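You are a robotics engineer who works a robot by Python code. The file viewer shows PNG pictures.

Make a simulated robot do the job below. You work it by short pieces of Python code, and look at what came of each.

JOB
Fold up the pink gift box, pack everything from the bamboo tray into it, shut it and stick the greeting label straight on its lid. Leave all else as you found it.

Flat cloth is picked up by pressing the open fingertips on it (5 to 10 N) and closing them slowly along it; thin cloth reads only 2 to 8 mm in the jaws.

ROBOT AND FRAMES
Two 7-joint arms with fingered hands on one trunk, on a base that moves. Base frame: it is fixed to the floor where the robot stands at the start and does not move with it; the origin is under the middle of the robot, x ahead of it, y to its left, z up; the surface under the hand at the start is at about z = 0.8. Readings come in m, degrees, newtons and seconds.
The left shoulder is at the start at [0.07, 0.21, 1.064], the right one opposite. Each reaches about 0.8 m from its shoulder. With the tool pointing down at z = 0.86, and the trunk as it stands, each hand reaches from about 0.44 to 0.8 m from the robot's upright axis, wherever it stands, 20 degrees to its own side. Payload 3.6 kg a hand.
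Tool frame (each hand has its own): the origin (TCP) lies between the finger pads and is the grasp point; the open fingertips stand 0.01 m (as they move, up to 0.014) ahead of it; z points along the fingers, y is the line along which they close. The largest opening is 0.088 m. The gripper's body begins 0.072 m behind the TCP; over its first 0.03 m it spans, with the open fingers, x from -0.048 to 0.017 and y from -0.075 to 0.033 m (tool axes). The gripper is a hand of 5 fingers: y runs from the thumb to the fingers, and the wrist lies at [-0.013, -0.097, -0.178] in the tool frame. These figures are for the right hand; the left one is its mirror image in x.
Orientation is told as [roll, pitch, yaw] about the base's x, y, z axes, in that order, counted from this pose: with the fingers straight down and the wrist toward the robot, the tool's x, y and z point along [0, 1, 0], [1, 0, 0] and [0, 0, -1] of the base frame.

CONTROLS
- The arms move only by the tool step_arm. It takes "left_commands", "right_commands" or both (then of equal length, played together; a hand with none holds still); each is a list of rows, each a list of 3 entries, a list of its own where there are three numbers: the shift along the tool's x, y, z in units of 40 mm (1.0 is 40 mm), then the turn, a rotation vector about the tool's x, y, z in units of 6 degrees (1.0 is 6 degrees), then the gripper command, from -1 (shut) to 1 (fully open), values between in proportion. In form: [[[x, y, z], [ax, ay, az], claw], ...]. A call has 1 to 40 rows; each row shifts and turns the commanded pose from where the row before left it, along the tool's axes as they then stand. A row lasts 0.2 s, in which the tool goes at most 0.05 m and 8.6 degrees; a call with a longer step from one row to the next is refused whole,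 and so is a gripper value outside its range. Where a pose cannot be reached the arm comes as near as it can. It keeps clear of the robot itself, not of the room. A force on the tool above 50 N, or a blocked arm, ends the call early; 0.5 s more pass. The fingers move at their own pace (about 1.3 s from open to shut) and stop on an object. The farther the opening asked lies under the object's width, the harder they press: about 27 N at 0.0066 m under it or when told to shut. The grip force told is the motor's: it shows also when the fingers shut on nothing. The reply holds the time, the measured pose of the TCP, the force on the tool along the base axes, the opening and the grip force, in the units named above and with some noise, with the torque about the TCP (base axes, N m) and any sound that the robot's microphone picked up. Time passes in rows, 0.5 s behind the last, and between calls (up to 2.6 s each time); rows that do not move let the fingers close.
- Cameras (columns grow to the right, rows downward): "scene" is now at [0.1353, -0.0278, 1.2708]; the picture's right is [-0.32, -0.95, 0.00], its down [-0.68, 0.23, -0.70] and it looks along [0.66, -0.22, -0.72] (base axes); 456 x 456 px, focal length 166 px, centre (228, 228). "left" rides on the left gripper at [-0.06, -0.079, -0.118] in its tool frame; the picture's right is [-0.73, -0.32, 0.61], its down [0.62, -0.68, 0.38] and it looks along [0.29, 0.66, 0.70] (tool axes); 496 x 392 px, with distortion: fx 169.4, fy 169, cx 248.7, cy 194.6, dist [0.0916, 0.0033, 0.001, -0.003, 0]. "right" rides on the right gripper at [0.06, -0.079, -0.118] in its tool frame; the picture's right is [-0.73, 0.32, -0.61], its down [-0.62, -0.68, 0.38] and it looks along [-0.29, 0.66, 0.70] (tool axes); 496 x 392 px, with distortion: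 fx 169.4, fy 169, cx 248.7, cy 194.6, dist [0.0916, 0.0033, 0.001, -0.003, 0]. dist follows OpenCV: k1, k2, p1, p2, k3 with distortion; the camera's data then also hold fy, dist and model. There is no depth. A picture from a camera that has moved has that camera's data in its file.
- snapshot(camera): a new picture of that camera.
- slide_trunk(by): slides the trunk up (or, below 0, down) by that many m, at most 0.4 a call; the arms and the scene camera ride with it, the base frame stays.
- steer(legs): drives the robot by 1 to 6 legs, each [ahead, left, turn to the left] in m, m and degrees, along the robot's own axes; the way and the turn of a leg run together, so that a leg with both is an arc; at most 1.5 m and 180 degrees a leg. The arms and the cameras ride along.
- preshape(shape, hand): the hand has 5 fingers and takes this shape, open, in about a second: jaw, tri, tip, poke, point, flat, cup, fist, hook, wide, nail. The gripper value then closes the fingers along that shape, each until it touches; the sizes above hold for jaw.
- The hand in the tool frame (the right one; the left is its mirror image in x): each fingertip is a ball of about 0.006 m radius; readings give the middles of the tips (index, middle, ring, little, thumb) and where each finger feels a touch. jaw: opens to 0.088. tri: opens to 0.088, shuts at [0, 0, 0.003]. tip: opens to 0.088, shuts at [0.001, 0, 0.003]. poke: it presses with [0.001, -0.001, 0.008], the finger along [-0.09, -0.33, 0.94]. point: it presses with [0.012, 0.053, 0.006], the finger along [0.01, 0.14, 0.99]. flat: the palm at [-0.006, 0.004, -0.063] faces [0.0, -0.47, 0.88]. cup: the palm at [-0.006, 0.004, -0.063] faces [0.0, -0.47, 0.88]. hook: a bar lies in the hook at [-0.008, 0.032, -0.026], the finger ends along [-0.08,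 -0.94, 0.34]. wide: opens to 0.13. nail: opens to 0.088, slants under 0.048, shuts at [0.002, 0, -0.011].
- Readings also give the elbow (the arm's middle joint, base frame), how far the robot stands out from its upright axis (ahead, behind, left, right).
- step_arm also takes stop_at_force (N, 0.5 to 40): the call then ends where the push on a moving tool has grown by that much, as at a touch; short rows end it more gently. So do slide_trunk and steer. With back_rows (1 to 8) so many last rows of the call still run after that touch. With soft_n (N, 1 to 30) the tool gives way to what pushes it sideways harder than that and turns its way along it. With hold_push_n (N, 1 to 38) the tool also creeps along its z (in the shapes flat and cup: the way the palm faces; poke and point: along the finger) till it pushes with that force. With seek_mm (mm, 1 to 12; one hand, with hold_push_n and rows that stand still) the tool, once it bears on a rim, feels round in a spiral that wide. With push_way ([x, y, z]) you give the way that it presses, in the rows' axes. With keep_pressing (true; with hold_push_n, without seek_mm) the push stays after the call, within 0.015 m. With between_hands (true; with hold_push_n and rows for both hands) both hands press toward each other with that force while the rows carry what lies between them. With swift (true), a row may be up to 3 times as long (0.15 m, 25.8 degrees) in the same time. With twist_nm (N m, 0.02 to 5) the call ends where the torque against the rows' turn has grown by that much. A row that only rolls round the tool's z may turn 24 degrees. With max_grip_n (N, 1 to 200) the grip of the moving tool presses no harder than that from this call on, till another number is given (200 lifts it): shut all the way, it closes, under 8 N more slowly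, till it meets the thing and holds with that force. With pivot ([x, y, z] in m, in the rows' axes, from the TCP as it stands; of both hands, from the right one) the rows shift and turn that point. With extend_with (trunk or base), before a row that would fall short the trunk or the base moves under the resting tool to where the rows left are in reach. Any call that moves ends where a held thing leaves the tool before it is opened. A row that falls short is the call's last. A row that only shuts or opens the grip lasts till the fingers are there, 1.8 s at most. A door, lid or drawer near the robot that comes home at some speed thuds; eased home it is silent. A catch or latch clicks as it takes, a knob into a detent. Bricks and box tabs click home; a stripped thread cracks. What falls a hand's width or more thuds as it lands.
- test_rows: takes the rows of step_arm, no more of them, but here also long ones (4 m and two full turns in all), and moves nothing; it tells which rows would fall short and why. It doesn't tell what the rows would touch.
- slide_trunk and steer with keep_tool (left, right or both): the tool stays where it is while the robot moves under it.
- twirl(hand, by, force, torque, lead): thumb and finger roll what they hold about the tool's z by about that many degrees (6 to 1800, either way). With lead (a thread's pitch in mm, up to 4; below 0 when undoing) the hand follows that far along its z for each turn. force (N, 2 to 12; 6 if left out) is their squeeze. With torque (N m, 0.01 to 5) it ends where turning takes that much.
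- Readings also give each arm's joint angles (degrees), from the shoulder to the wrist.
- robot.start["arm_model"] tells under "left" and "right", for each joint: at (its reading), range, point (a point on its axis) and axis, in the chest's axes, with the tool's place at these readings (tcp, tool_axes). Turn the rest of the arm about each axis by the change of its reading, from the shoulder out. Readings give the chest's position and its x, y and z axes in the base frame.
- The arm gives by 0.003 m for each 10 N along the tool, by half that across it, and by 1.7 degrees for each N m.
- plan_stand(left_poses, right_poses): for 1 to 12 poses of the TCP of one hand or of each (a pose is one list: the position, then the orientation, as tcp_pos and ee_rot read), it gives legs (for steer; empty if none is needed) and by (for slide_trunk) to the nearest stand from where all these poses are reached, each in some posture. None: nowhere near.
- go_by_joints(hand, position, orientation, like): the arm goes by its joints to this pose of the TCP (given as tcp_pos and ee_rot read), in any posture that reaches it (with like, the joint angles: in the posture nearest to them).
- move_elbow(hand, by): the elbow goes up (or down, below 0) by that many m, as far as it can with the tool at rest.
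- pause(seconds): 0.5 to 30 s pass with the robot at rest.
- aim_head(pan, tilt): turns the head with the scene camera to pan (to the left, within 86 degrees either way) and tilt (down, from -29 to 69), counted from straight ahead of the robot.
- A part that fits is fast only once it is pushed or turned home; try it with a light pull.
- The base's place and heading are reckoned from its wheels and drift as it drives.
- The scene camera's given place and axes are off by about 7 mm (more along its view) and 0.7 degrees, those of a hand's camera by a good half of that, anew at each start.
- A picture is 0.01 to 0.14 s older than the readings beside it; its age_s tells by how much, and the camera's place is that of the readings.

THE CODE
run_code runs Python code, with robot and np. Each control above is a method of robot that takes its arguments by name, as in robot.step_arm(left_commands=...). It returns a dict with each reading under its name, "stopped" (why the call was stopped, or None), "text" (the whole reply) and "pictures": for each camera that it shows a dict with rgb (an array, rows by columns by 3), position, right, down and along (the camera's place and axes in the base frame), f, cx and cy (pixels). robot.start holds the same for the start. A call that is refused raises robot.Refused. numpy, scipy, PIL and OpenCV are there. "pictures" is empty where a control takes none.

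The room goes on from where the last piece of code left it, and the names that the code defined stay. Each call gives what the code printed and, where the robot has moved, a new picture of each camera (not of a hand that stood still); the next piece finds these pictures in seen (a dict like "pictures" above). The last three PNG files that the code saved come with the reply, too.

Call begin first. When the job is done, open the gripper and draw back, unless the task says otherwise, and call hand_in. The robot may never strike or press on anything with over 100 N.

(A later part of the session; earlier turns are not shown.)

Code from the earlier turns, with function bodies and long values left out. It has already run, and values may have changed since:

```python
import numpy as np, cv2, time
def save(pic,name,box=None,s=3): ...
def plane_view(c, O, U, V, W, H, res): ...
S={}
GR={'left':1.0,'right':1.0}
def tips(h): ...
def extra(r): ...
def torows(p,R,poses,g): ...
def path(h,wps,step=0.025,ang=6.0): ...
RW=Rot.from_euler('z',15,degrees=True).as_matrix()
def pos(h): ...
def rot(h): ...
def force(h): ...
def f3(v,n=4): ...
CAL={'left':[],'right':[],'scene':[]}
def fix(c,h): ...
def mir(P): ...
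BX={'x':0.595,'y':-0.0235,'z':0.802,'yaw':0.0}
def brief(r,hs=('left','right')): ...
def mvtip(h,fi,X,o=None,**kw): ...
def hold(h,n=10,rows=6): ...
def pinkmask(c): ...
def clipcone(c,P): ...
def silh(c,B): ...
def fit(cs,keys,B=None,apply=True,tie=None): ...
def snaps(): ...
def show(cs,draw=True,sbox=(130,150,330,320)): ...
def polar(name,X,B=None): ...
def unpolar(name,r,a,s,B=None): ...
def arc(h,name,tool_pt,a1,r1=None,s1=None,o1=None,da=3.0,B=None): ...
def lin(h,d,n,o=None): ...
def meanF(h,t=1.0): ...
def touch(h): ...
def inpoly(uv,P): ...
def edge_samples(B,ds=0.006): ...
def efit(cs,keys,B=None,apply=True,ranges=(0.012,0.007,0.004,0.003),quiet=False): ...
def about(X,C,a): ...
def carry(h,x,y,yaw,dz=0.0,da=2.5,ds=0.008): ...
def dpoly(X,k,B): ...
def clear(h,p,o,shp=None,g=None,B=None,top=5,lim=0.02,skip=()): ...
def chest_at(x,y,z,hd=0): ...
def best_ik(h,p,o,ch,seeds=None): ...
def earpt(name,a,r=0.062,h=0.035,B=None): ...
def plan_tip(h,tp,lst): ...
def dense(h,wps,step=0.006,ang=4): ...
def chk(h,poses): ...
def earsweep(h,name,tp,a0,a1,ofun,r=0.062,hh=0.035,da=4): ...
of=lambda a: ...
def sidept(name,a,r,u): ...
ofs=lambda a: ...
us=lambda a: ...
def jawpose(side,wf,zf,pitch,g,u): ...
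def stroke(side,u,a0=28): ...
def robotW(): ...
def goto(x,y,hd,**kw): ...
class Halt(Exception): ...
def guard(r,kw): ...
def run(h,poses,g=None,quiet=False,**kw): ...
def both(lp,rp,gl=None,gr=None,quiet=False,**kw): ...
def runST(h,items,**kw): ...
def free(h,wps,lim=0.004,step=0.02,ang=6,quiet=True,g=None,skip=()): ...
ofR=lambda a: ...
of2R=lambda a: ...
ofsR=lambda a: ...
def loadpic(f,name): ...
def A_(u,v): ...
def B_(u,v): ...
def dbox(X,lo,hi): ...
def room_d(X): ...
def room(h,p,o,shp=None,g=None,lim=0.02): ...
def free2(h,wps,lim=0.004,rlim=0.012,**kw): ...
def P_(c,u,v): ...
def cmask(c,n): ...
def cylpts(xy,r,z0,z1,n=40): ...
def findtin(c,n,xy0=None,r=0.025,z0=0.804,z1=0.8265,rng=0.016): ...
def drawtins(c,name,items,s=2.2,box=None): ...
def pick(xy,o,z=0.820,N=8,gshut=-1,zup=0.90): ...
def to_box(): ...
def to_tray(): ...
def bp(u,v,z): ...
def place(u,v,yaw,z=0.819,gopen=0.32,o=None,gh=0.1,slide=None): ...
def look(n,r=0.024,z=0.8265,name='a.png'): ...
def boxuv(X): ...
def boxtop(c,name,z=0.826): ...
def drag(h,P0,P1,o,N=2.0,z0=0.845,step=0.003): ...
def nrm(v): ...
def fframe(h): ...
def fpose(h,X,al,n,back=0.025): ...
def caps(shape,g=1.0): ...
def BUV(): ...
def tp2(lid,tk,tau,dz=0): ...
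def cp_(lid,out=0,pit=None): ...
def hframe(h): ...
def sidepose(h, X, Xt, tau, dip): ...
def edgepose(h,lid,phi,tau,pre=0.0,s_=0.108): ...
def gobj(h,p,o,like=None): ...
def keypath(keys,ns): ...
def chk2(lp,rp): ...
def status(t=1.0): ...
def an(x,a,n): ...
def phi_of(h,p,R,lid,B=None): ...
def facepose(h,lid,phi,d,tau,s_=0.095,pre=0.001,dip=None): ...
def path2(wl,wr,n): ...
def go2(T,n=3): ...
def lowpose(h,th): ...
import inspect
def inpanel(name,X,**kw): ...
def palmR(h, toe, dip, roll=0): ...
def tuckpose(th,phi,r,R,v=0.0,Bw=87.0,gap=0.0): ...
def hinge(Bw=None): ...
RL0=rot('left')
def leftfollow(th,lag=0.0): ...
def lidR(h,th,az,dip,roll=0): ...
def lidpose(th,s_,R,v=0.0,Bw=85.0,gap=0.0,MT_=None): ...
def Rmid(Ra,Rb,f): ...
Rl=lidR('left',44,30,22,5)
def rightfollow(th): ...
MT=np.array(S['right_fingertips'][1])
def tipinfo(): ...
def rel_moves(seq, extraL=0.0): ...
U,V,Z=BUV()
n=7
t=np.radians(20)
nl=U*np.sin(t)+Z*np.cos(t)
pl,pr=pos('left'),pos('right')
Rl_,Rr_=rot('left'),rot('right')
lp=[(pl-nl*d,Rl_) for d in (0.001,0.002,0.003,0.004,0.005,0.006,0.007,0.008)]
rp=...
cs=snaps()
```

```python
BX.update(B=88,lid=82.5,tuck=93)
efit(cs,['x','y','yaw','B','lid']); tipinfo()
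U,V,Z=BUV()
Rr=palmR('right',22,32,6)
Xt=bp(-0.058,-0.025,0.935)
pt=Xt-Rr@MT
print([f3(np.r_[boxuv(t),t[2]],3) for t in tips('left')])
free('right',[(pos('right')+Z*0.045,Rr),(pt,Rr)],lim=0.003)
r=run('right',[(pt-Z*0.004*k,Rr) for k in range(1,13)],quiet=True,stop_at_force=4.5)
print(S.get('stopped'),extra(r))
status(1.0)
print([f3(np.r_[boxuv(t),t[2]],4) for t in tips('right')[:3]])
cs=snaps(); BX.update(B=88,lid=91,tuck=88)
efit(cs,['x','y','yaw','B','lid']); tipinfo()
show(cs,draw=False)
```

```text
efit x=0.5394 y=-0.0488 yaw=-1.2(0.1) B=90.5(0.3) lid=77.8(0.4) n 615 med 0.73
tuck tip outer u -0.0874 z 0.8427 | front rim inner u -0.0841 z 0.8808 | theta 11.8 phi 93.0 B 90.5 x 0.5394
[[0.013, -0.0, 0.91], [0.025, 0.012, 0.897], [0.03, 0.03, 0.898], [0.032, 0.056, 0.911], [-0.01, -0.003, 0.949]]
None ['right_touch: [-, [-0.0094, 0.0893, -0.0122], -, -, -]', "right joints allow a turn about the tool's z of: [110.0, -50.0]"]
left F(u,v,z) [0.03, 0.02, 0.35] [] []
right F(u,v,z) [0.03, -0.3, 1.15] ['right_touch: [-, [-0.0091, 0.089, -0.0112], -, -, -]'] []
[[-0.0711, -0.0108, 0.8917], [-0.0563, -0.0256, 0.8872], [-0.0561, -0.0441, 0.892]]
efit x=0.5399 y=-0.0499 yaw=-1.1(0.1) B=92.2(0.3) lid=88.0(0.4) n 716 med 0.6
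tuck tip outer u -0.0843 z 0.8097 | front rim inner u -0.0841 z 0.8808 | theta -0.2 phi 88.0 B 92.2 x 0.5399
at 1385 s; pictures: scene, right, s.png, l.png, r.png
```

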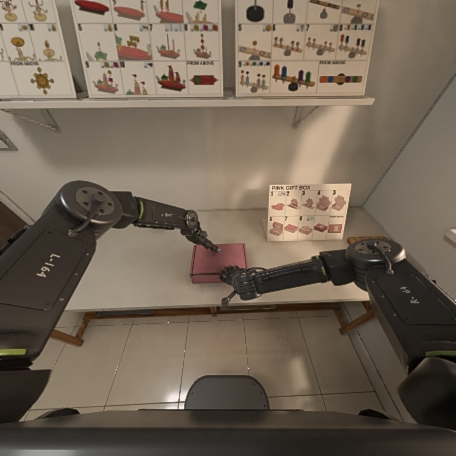

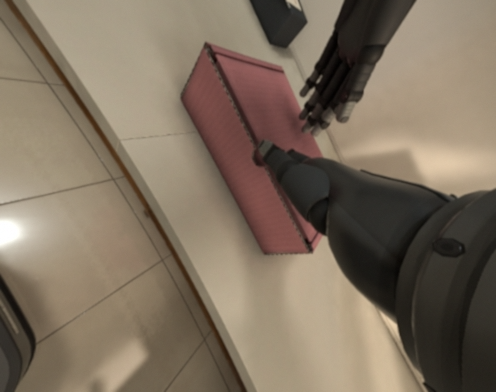

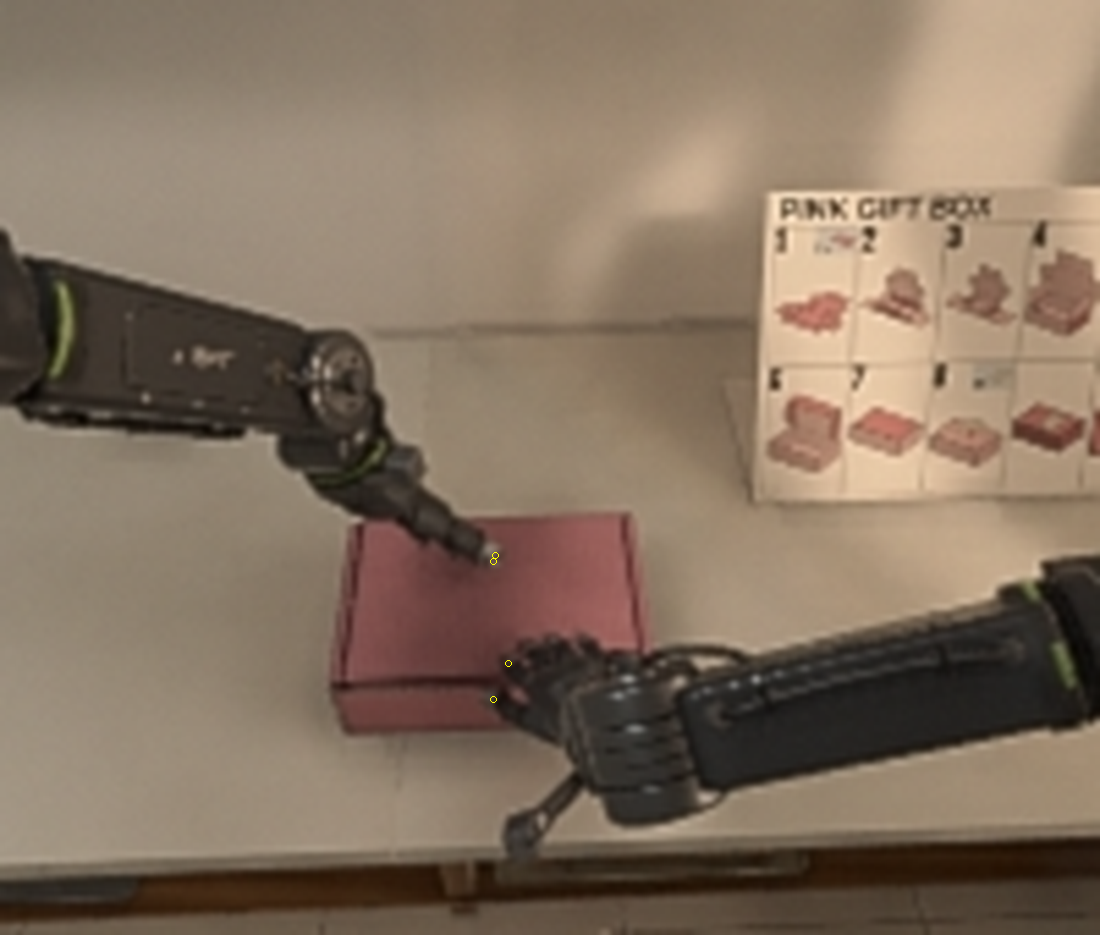

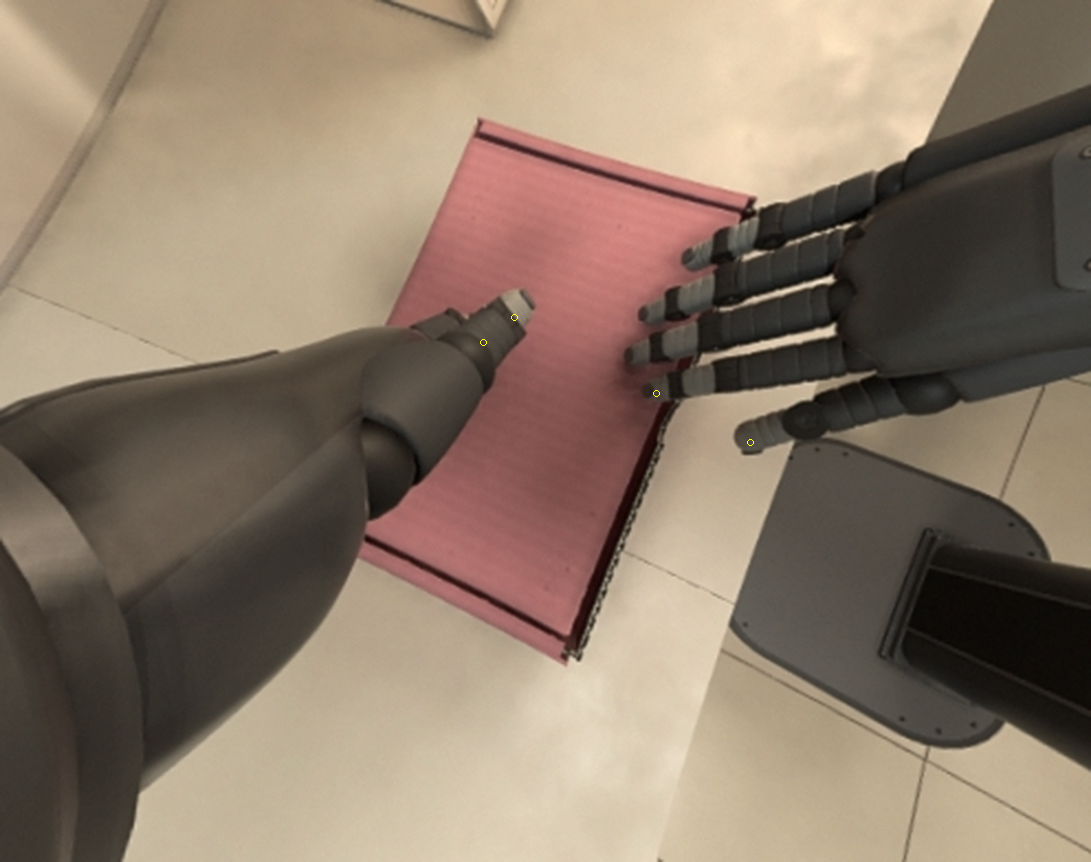

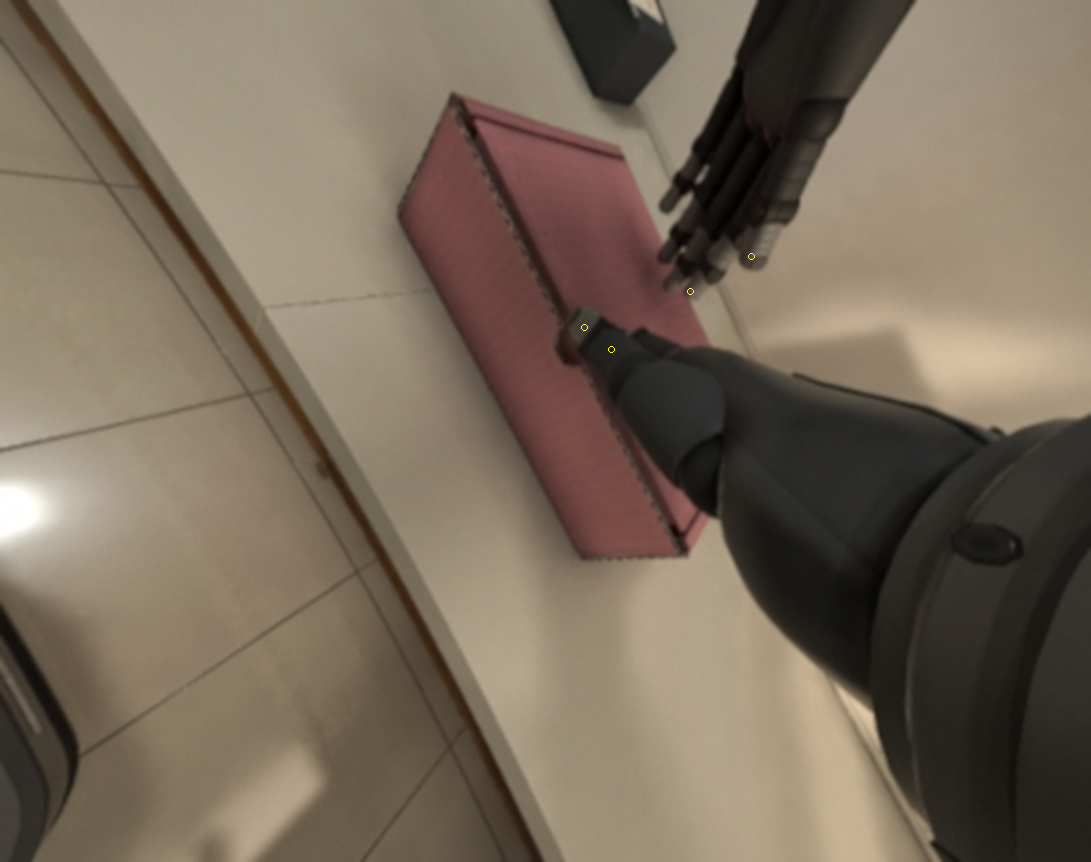

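```python
p0=pos('right'); Rr_=rot('right')
r=run('right',[(p0-Z*0.001*k,Rr_) for k in range(1,8)],quiet=True,stop_at_force=3.0)
print(S.get('stopped'),[l for l in extra(r) if 'heard' in l or 'click' in l])
print([f3(np.r_[boxuv(t),t[2]],4) for t in tips('right')[:3]])
status(2.0); status(15.0); status(2.0)
cs=snaps()
save(cs[1],'a.png',(150,40,360,320),4)
save(cs[2],'c.png',(170,30,340,270),4)
```

```text
None []
[[-0.0708, -0.0103, 0.8842], [-0.0544, -0.024, 0.883], [-0.0558, -0.0435, 0.8845]]
left F(u,v,z) [-0.12, -0.24, 0.01] [] []
right F(u,v,z) [-0.16, 0.43, 2.74] ['right_touch: [-, [-0.0095, 0.0903, -0.0119], -, -, -]'] []
left F(u,v,z) [0.03, -0.24, -0.04] [] []
right F(u,v,z) [0.07, 0.05, 2.69] ['right_touch: [-, [-0.0082, 0.0902, -0.0122], -, -, -]'] []
left F(u,v,z) [0.03, -0.16, -0.11] [] []
right F(u,v,z) [-0.33, 0.16, 4.66] ['right_touch: [-, [-0.0093, 0.0888, -0.011], -, -, -]'] []
at 1412 s; pictures: scene, right, a.png, c.png
```

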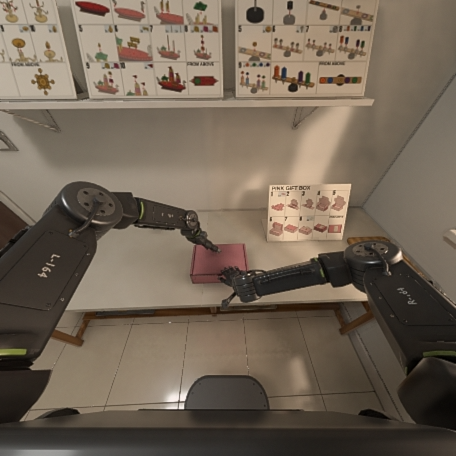

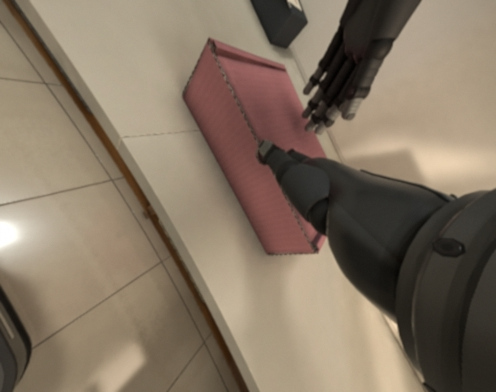

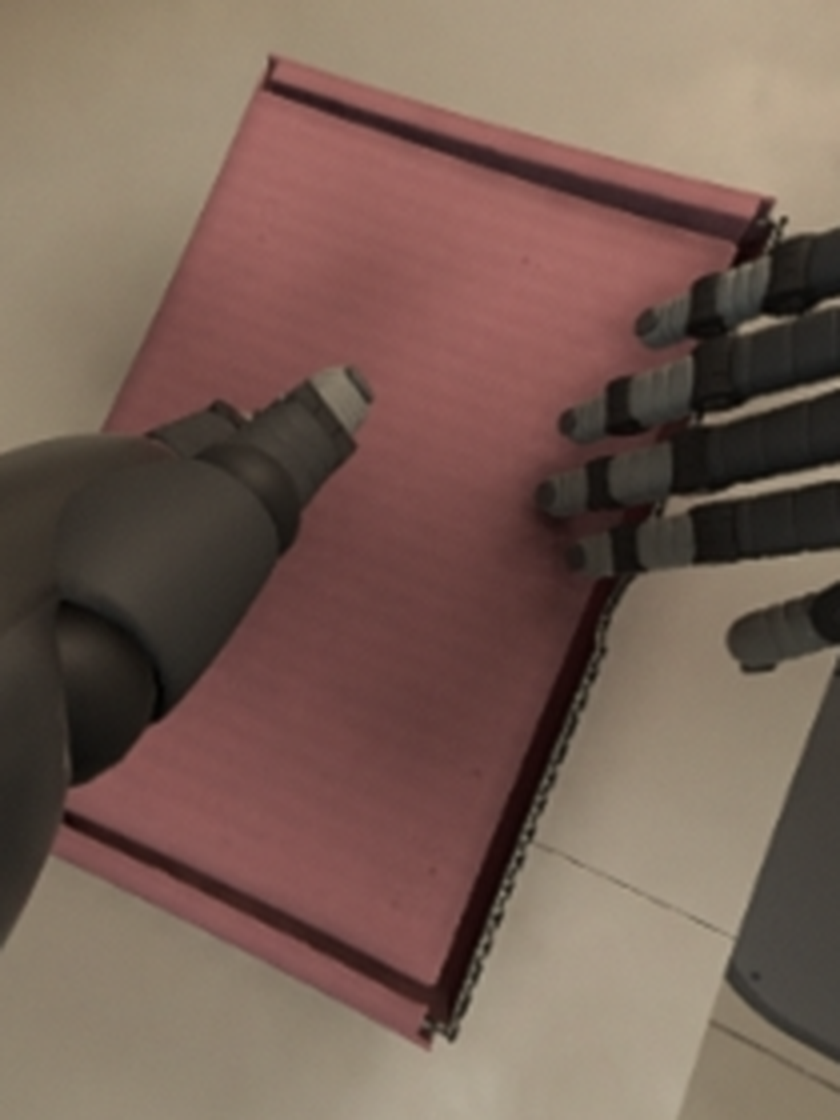

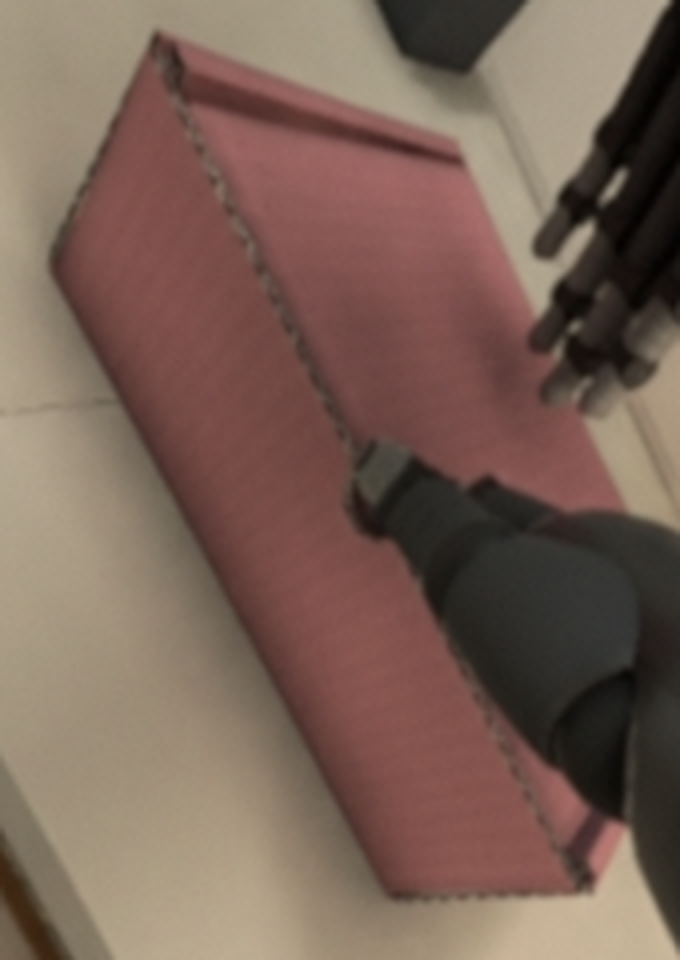

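```python
go2({'left':(pos('left')+Z*0.02,rot('left')),'right':(pos('right')+Z*0.02,rot('right'))},8)
go2({'left':(pos('left')+Z*0.04,rot('left')),'right':(pos('right')+Z*0.02-U*0.04,rot('right'))},3)
status(1.0)
cs=snaps(); BX.update(B=88,lid=91)
efit(cs,['x','y','yaw','B','lid']); tipinfo()
save(cs[1],'a.png',(150,40,360,320),4)
save(cs[2],'b.png',(170,30,340,270),4)
status(20.0)
cs=snaps()
efit(cs,['x','y','yaw','B','lid']); tipinfo()
save(cs[2],'c.png',(170,30,340,270),4)
```

```text
left F(u,v,z) [0.17, 0.12, -0.12] [] []
right F(u,v,z) [-0.18, 0.23, -0.22] [] []
efit x=0.5404 y=-0.0485 yaw=-1.1(0.1) B=91.9(0.2) lid=84.5(0.3) n 703 med 0.58
tuck tip outer u -0.0883 z 0.8201 | front rim inner u -0.0841 z 0.8808 | theta 3.5 phi 88.0 B 91.9 x 0.5404
left F(u,v,z) [-0.04, 0.14, -0.12] [] []
right F(u,v,z) [-0.11, 0.16, 0.08] [] []
efit x=0.5402 y=-0.0480 yaw=-1.0(0.1) B=91.4(0.4) lid=85.0(0.5) n 659 med 0.57
tuck tip outer u -0.0876 z 0.8202 | front rim inner u -0.0841 z 0.8808 | theta 3.6 phi 88.0 B 91.4 x 0.5402
at 1440 s; pictures: scene, right, left, a.png, b.png, c.png
```

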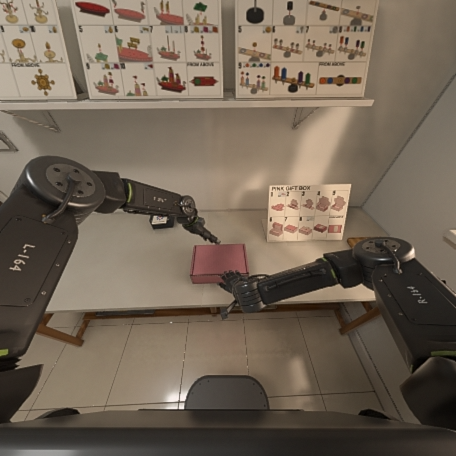

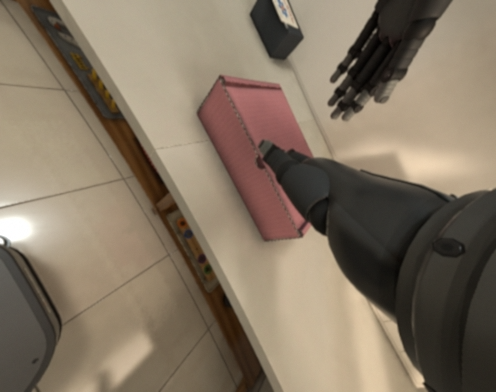

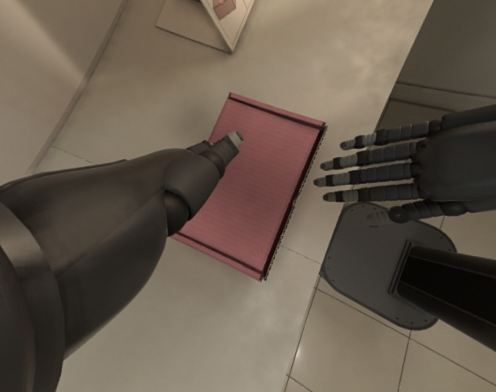

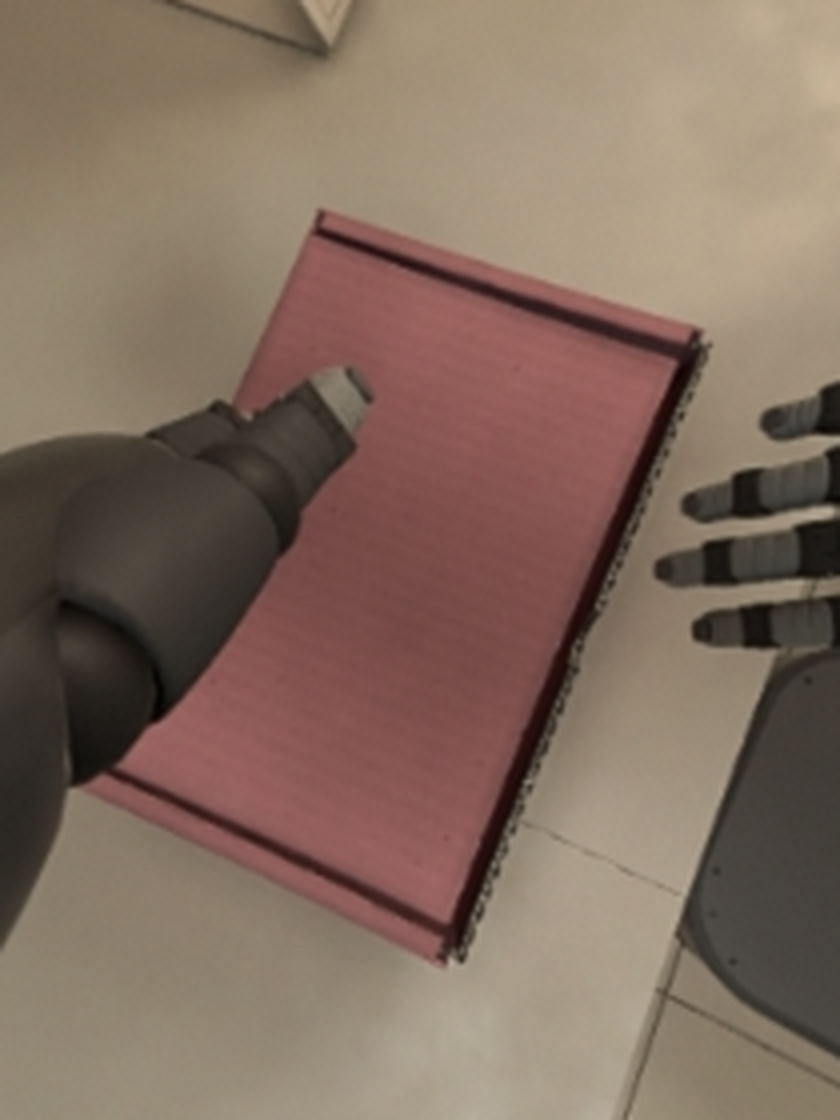

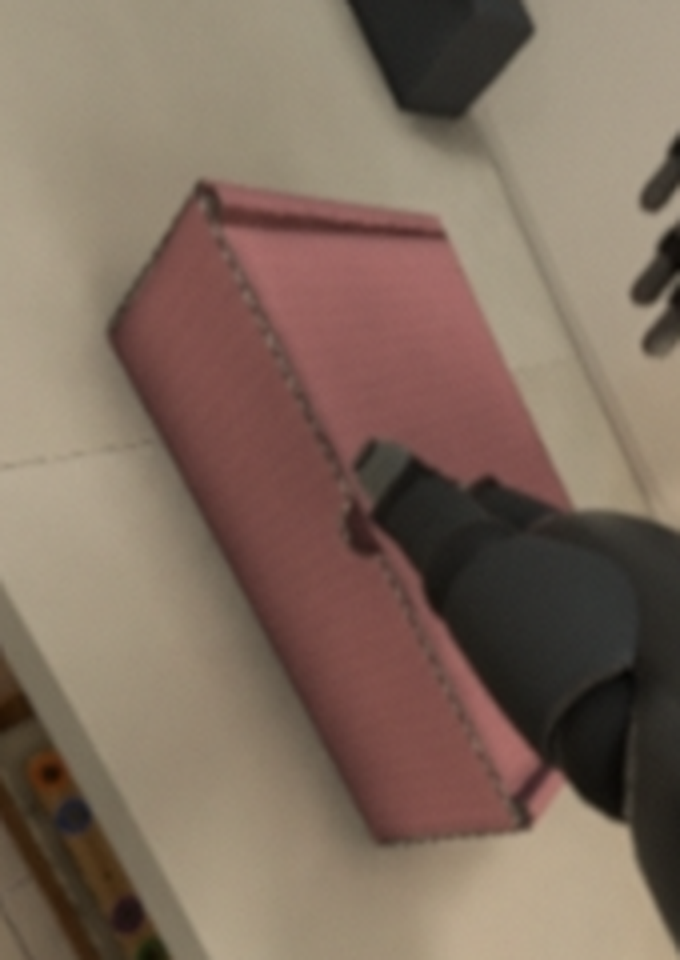

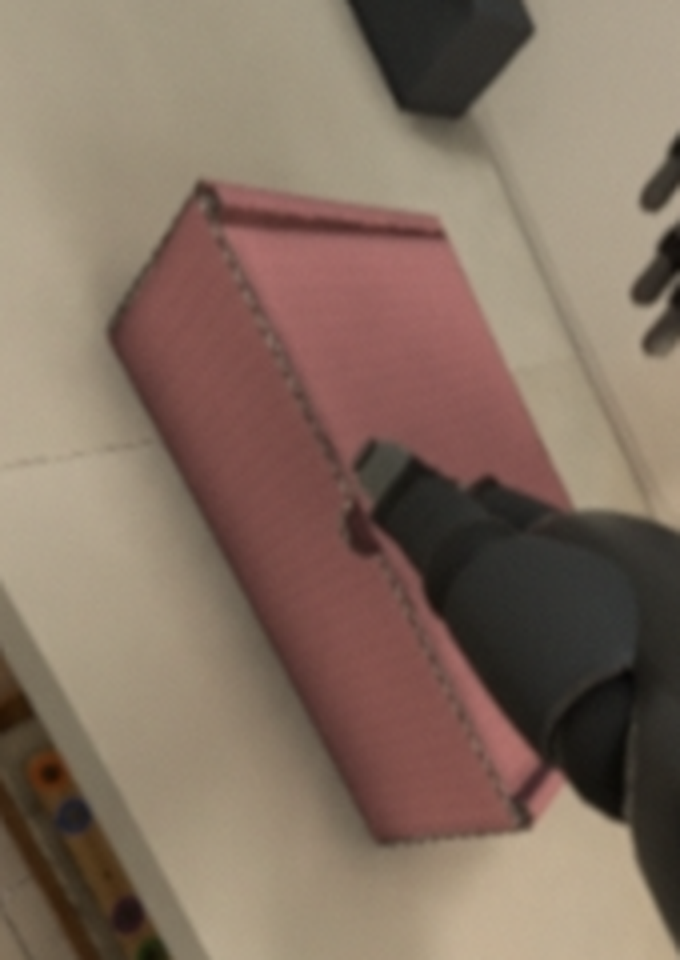

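```python
BX.update(x=0.540,y=-0.0485,yaw=-1.1,B=89,lid=92.5,tuck=88)
print(S['stands out'],robotW(),S['trunk travel left (down, up)'])
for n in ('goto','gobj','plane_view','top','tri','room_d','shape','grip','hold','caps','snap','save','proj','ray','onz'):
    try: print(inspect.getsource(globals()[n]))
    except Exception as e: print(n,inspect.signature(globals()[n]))
print(CAL)
import os; print(sorted(os.listdir('.'))[:80])
```

```text
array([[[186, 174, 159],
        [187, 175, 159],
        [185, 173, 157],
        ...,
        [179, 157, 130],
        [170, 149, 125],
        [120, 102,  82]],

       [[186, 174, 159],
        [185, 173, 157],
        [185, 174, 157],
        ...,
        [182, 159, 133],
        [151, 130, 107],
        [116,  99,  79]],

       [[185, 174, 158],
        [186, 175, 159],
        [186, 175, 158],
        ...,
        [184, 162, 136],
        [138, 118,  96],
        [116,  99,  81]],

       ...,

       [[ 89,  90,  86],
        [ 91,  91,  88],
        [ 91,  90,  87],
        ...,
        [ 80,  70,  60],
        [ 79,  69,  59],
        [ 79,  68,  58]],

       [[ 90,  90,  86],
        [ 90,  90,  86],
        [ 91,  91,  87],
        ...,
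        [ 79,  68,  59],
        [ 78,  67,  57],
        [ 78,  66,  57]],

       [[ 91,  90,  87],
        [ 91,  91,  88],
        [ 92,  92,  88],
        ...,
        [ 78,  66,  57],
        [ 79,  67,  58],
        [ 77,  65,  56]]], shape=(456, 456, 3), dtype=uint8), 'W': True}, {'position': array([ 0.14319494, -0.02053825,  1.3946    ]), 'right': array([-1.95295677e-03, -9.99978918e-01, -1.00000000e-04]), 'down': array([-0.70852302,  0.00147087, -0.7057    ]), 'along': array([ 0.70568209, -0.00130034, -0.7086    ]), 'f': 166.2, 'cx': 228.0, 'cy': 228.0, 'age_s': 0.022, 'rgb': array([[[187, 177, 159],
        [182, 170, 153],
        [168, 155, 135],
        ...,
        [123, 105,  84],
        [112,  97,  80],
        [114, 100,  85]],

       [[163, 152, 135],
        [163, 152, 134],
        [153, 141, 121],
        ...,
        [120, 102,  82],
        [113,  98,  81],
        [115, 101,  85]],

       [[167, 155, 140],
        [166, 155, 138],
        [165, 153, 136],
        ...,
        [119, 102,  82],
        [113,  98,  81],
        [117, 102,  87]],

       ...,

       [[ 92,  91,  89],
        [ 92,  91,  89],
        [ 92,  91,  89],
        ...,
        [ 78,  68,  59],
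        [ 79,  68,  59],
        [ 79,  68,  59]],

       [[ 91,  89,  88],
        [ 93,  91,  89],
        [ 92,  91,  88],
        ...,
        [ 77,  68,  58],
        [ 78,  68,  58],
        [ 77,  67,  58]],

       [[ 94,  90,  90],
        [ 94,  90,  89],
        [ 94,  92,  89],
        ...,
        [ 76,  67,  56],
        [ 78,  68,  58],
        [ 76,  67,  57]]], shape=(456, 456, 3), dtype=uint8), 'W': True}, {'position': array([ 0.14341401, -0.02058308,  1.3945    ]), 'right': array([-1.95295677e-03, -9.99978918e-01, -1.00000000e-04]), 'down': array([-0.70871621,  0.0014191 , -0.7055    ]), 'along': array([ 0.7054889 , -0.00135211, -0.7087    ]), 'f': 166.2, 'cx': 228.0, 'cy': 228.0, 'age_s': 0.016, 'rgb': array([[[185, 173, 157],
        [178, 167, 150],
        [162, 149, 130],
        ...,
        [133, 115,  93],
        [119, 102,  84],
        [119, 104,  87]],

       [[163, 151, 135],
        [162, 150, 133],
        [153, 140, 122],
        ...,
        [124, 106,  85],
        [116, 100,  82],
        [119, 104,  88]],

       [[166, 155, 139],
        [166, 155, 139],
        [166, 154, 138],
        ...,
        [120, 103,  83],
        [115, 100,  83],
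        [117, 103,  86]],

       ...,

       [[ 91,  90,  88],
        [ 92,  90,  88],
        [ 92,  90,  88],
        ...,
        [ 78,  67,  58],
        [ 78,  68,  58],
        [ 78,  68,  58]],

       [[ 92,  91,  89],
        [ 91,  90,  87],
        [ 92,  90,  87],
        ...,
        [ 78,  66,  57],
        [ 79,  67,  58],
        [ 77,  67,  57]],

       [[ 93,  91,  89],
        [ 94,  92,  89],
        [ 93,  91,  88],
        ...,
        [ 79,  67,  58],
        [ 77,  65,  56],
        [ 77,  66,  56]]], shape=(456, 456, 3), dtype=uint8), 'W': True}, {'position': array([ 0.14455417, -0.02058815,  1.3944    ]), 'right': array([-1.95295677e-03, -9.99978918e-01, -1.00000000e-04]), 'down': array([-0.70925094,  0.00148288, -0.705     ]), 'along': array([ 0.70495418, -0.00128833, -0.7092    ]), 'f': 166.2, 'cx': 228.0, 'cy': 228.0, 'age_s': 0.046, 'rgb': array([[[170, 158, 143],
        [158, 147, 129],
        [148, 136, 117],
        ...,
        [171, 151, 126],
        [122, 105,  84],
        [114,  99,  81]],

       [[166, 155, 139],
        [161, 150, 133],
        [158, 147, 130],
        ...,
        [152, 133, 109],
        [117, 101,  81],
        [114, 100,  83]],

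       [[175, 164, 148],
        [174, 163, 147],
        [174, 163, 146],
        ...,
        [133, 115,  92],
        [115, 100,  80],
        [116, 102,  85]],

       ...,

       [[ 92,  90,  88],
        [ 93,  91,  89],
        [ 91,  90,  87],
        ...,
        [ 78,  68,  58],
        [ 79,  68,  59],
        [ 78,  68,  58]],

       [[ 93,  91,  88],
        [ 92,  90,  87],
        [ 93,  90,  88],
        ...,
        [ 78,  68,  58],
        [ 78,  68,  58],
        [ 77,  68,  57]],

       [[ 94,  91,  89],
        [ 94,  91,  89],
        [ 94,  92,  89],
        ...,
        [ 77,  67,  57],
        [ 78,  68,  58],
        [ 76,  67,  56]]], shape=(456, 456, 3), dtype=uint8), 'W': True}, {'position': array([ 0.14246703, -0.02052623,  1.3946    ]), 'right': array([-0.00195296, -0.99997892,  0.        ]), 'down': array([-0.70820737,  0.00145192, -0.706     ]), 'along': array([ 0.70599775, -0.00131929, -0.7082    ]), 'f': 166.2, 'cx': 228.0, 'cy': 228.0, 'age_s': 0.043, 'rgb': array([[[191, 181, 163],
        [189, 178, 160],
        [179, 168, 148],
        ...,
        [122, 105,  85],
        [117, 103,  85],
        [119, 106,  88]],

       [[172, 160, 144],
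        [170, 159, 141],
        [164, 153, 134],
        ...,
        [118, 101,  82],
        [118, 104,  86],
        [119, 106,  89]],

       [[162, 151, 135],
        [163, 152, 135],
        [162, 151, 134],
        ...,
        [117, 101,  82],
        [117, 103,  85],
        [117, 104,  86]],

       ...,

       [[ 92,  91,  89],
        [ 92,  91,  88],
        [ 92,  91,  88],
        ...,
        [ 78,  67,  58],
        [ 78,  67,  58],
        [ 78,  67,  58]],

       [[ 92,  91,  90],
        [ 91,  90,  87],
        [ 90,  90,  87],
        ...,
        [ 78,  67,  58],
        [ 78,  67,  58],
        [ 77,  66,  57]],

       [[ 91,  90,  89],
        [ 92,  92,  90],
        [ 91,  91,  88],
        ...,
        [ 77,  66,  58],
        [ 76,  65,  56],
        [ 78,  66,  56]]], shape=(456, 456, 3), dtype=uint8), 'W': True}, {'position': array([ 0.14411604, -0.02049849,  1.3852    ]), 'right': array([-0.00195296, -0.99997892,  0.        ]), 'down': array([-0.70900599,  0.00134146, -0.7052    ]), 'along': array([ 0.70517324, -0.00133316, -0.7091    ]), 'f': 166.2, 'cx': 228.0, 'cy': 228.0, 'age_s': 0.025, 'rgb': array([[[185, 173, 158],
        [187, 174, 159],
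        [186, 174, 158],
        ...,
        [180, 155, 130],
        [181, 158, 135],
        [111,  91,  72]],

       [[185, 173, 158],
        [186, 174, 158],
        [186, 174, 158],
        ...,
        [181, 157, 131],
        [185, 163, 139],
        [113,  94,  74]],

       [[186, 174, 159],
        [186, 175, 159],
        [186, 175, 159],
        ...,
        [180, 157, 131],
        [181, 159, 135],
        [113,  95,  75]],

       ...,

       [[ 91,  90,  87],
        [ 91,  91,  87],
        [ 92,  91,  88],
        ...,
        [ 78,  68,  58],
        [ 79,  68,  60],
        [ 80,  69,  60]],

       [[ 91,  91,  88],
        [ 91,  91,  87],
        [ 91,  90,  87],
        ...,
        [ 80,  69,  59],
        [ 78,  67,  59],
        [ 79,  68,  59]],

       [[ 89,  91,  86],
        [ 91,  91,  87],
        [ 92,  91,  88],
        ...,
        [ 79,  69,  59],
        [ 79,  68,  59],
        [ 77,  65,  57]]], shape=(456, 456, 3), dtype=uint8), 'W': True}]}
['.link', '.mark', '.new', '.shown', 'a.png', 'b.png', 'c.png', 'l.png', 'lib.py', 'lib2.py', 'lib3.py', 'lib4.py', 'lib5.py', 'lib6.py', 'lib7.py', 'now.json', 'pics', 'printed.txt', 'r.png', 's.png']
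at 1440 s; pictures: none, as the robot has not moved
```

```python
print(S['stands out'],robotW(),S['trunk travel left (down, up)'])
print(list(CAL.keys()) if isinstance(CAL,dict) else type(CAL))
```

```text
[0.625, 0.267, 0.337, 0.405] (np.float64(-0.04185763630053172), np.float64(-0.048175079484443085), -3.3000000000000007) [-0.833, 0.107]
['left', 'right', 'scene']
at 1440 s; pictures: none, as the robot has not moved
```

```python
fs=sorted(os.listdir('pics')); print(len(fs),fs[:12],fs[-6:])
cands=[]
for k,v in list(globals().items()):
    L=[v] if isinstance(v,dict) else (list(v) if isinstance(v,(list,tuple)) and len(v)<30 else [])
    for i,c in enumerate(L):
        if isinstance(c,dict) and 'rgb' in c and 'position' in c:
            p=np.array(c['position']); 
            if not c.get('W'): p=RW@p
            cands.append((round(float(np.linalg.norm(p-[0.715,-0.68,0.87])),3),k,i))
print(sorted(cands)[:12])
```

```text
1824 ['000_left.json', '000_left.png', '000_right.json', '000_right.png', '000_scene.json', '000_scene.png', '001_left.json', '001_left.png', '001_right.json', '001_right.png', '001_scene.json', '001_scene.png'] ['997_left.json', '997_left.png', '997_right.json', '997_right.png', '997_scene.json', '997_scene.png']
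[(0.269, 'cT2', 0), (0.272, 'ctray1', 0), (0.298, 'cT3', 0), (0.356, 'cT1', 0), (0.412, 'cr', 0), (0.746, 'c', 0), (0.761, 'cs', 1), (0.781, 'cs', 2), (0.857, 'c_old', 0), (0.984, 'c0', 0), (1.058, 'cA', 0), (1.079, 'cs', 0)]
at 1440 s; pictures: none, as the robot has not moved
```

```python
import json
from PIL import Image
j=json.load(open('pics/001_right.json')); print(j)
best=[]
for f in fs:
    if f.endswith('right.json') or f.endswith('left.json'):
        j=json.load(open('pics/'+f)); c=j.get('camera',j)
        if 'position' not in c: continue
        p=RW@np.array(c['position']); d=np.array([0.715,-0.66,0.87])-p; al=RW@np.array(c['along']); cosv=d@al/np.linalg.norm(d)
        if cosv>0.55: best.append((round(float(np.linalg.norm(d)),3),round(float(cosv),2),f))
print(sorted(best)[:14])
```

```text
{'position': [0.4201, -0.2122, 1.1833], 'right': [0.3249, -0.7258, 0.6063], 'down': [-0.681, -0.6245, -0.3826], 'along': [0.6564, -0.2885, -0.6971], 'f': 169.4, 'cx': 248.7, 'cy': 194.6, 'fy': 169.0, 'dist': [0.0916, 0.0033, 0.001, -0.003, 0], 'model': 'radial', 'age_s': 0.046}
[(0.261, 0.98, '018_right.json'), (0.29, 0.99, '015_right.json'), (0.29, 0.99, '016_right.json'), (0.34, 0.98, '970_right.json'), (0.369, 0.67, '746_right.json'), (0.369, 0.67, '747_right.json'), (0.378, 0.67, '752_right.json'), (0.378, 0.67, '753_right.json'), (0.39, 0.71, '762_right.json'), (0.39, 0.71, '763_right.json'), (0.403, 0.91, '009_right.json'), (0.403, 0.91, '010_right.json'), (0.403, 0.91, '012_right.json'), (0.415, 0.94, '020_right.json')]
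at 1440 s; pictures: none, as the robot has not moved
```

```python
def loadpic(n):
    j=json.load(open('pics/'+n+'.json')); c={k:(np.array(v) if isinstance(v,list) else v) for k,v in j.items()}
    c['rgb']=np.array(Image.open('pics/'+n+'.png').convert('RGB')); return fix(c,n.split('_')[1])
c18=loadpic('018_right'); c15=loadpic('015_right')
a=np.radians(30); up=np.array([np.sin(a),0,np.cos(a)])
ims=[]
for c in (c18,c15):
    im=plane_view(c,np.array([0.675,-0.45,0.8])+up*0.15,np.array([0,-1.,0]),-up,0.32,0.16,0.00025)
    ims.append(np.array(im))
Image.fromarray(np.vstack(ims)).save('a.png')
save(c18,'b.png',None,2)
```

```text
at 1440 s; pictures: a.png, b.png
```

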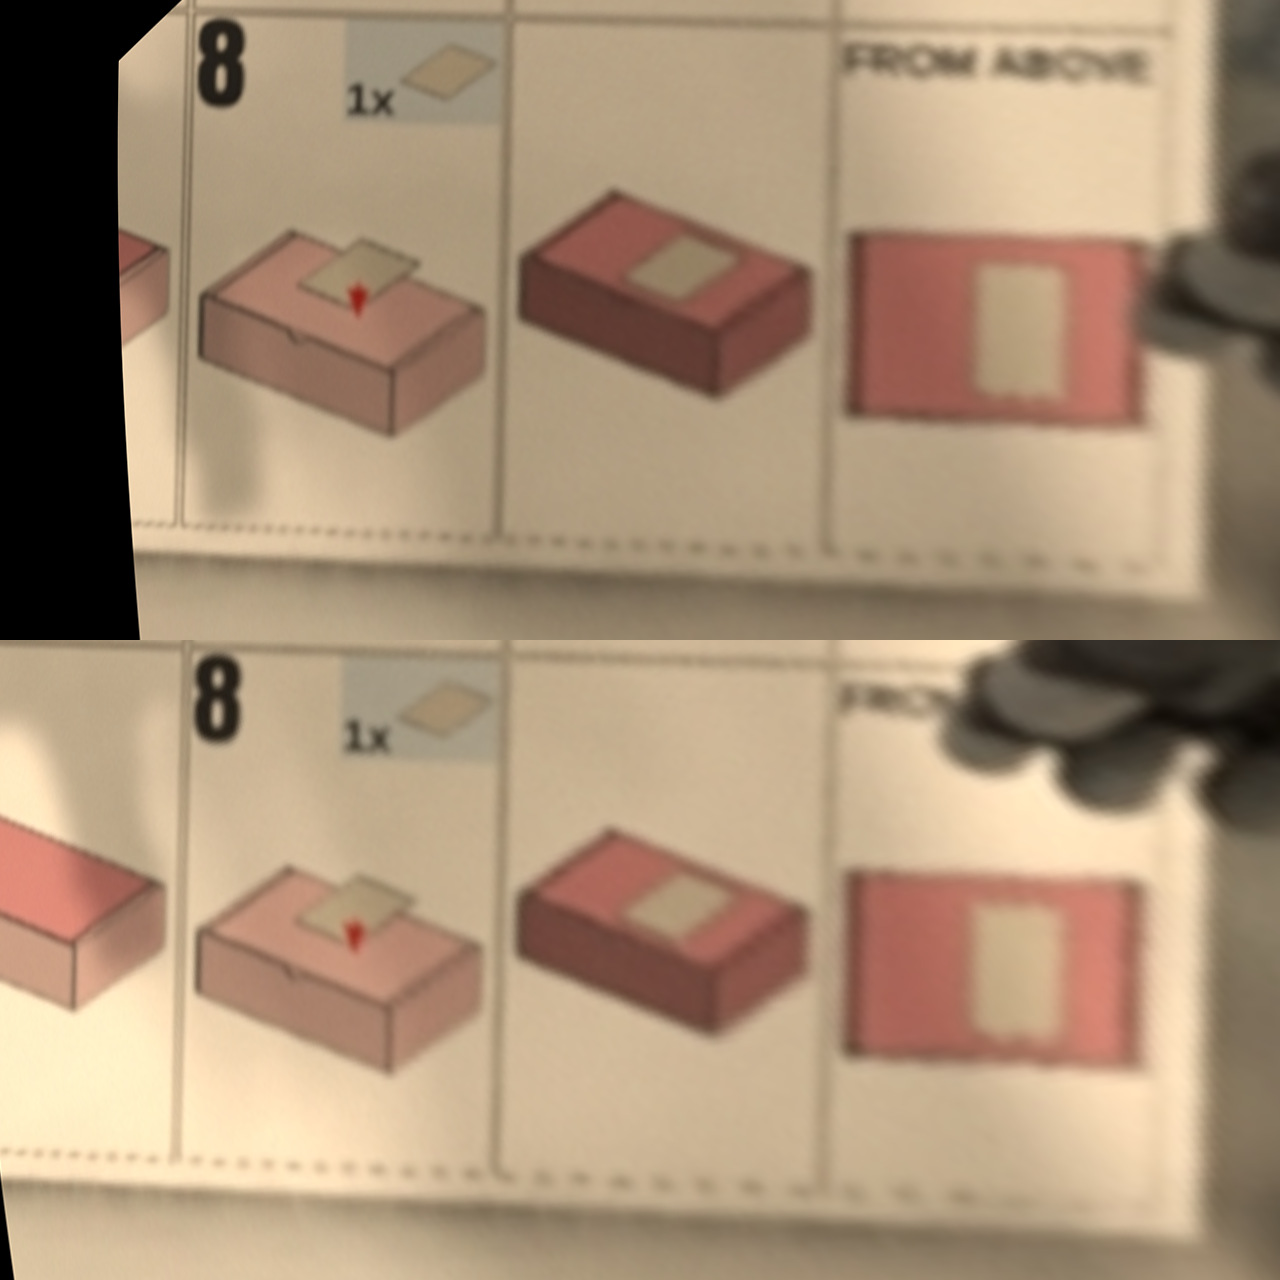

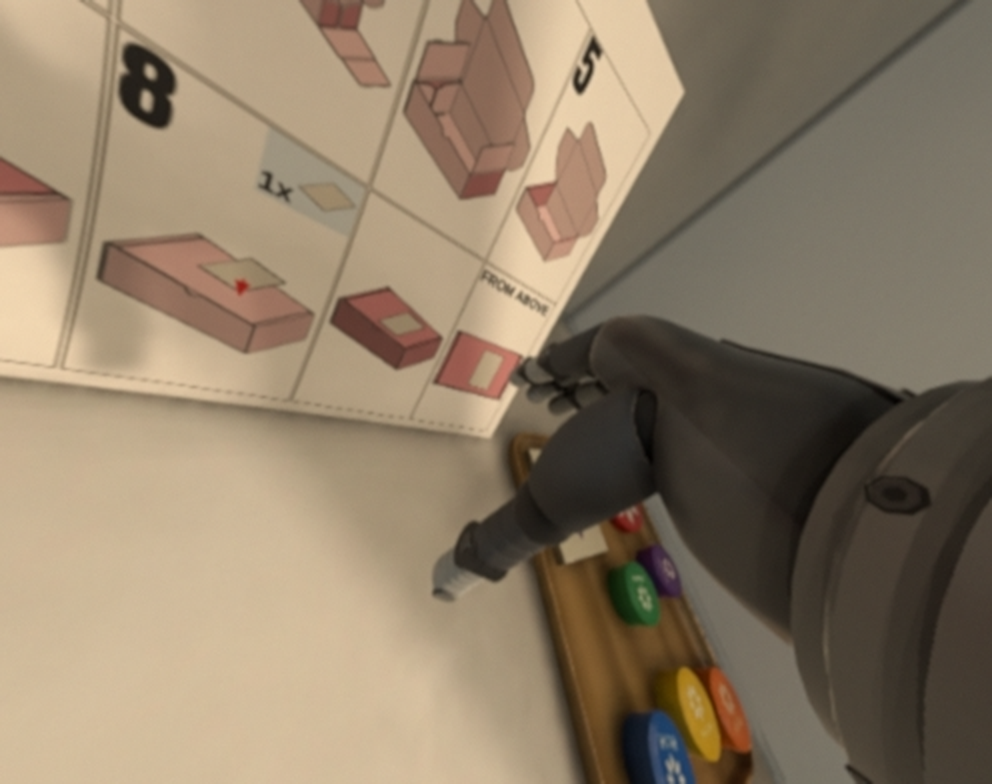

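```python
xs=[]
for f in fs:
    if f.endswith('scene.json'):
        j=json.load(open('pics/'+f)); p=RW@np.array(j['position']); xs.append((round(p[0],3),round(p[1],3),round(p[2],3),f[:4]))
print(sorted(xs)[-3:],xs[-1]); print(sorted(xs,key=lambda a:a[1])[-2:])
# park right hand; left hand up and to the left
free2('right',[(np.array([0.33,-0.20,1.0]),palmR('right',25,25,20)),(np.array([0.33,-0.30,1.02]),palmR('right',25,20,45))],lim=0.01)
Rv=palmR('left',0,25,45)
wps=[(pos('left')+Z*0.04+V*0.03,Rmid(rot('left'),Rv,0.3)),(np.array([0.55,0.16,1.06]),Rmid(rot('left'),Rv,0.7)),(np.array([0.62,0.28,1.04]),Rv)]
free2('left',wps,lim=0.01)
brief(S)
cs=snaps(); cL1=cs[1]; cS1=cs[0]
save(cs[1],'l.png',None,2); save(cs[0],'s.png',(120,170,290,300),6)
```

```text
[(np.float64(0.147), np.float64(-0.419), np.float64(1.412), '725_'), (np.float64(0.147), np.float64(-0.418), np.float64(1.41), '736_'), (np.float64(0.147), np.float64(-0.418), np.float64(1.41), '738_')] (np.float64(0.112), np.float64(0.014), np.float64(1.439), '997_')
[(np.float64(0.094), np.float64(0.03), np.float64(1.459), '781_'), (np.float64(0.064), np.float64(0.066), np.float64(1.386), '152_')]
Traceback (most recent call last):
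  File "code198", line 10, in <module>
    free2('left',wps,lim=0.01)
    ~~~~~^^^^^^^^^^^^^^^^^^^^^
  File "code101", line 22, in free2
    return free(h,wps,lim,**kw)
  File "code66", line 7, in free
    if not t.startswith('every'): raise Halt(t[:400])
                                  ^^^^^^^^^^^^^^^^^^^
Halt: left hand would fall short: row 1, 2, 3, 4, 5, 6, 7, 8, 9, 10 (row 1: joint 3, 7 at its end (1 is at the shoulder); short by 0.025 m and 10.0 degrees; another posture of the arm reaches the last pose; with extend_with the robot looks for a place from which the rows are in reach)
left fingertips at the last pose, as now bent (base frame): [[0.749, 0.112, 1.065], [0.757, 0.126, 1.051], [0.751, 0.144
at 1444 s; pictures: scene, right
```

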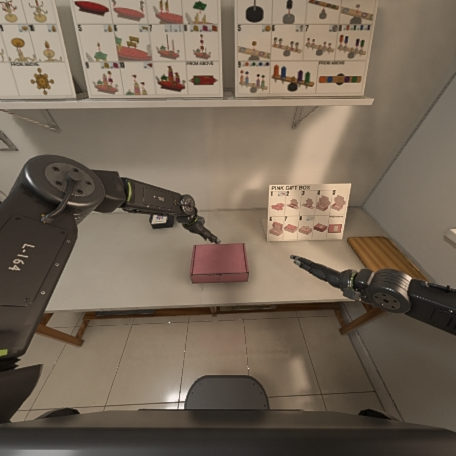

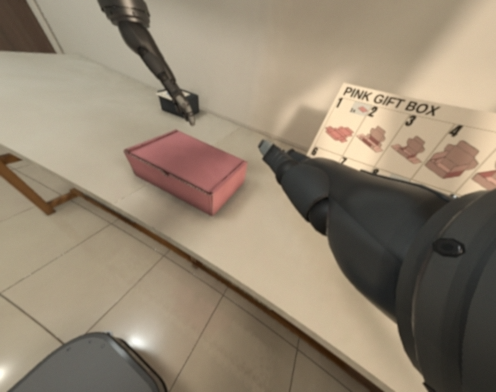

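```python
print(S['left_joint angles'],pos('left'))
Rv=palmR('left',0,20,60)
wps=[(np.array([0.50,0.11,1.05]),Rmid(RL0,Rl,0.6)),(np.array([0.47,0.14,1.06]),RL0),(np.array([0.55,0.24,1.05]),Rv),(np.array([0.63,0.30,1.0]),Rv)]
t=robot.test_rows(left_commands=torows(pos('left'),rot('left'),path('left',wps,0.04,10)[:40],GR['left']))['text']; print(t[:400])
if t.startswith('every'):
    free2('left',wps,lim=0.01)
    brief(S)
    cs=snaps(); cL1=cs[1]; cS1=cs[0]
    save(cs[1],'l.png',None,2); save(cs[0],'s.png',(120,170,290,300),6)
```

```text
[105.5, 13.0, -145.9, 72.1, -26.7, 44.0, 173.8] [0.49380611 0.0039407  0.9888    ]
every row is in reach
left fingertips at the last pose, as now bent (base frame): [[0.763, 0.143, 1.025], [0.77, 0.154, 1.008], [0.762, 0.169, 0.999], [0.741, 0.188, 0.993], [0.73, 0.136, 1.055]]
L p [0.6248, 0.3011, 1.0043] r [-44.7, 0.4, 19.6] F [-0.0, -0.3, 0.2] gap 0.0807 q [94, 55, -136, 66, 25, 15, 136] el [0.25, 0.39, 1.29]
R p [0.3302, -0.2989, 1.0225] r [31.5, -3.6, 8.5] F [-0.4, 0.6, -0.3] gap 0.0805 q [87, 91, -117, 131, 71, -18, 41] el [0.02, -0.57, 1.28]
at 1450 s; pictures: scene, left, l.png, s.png
```

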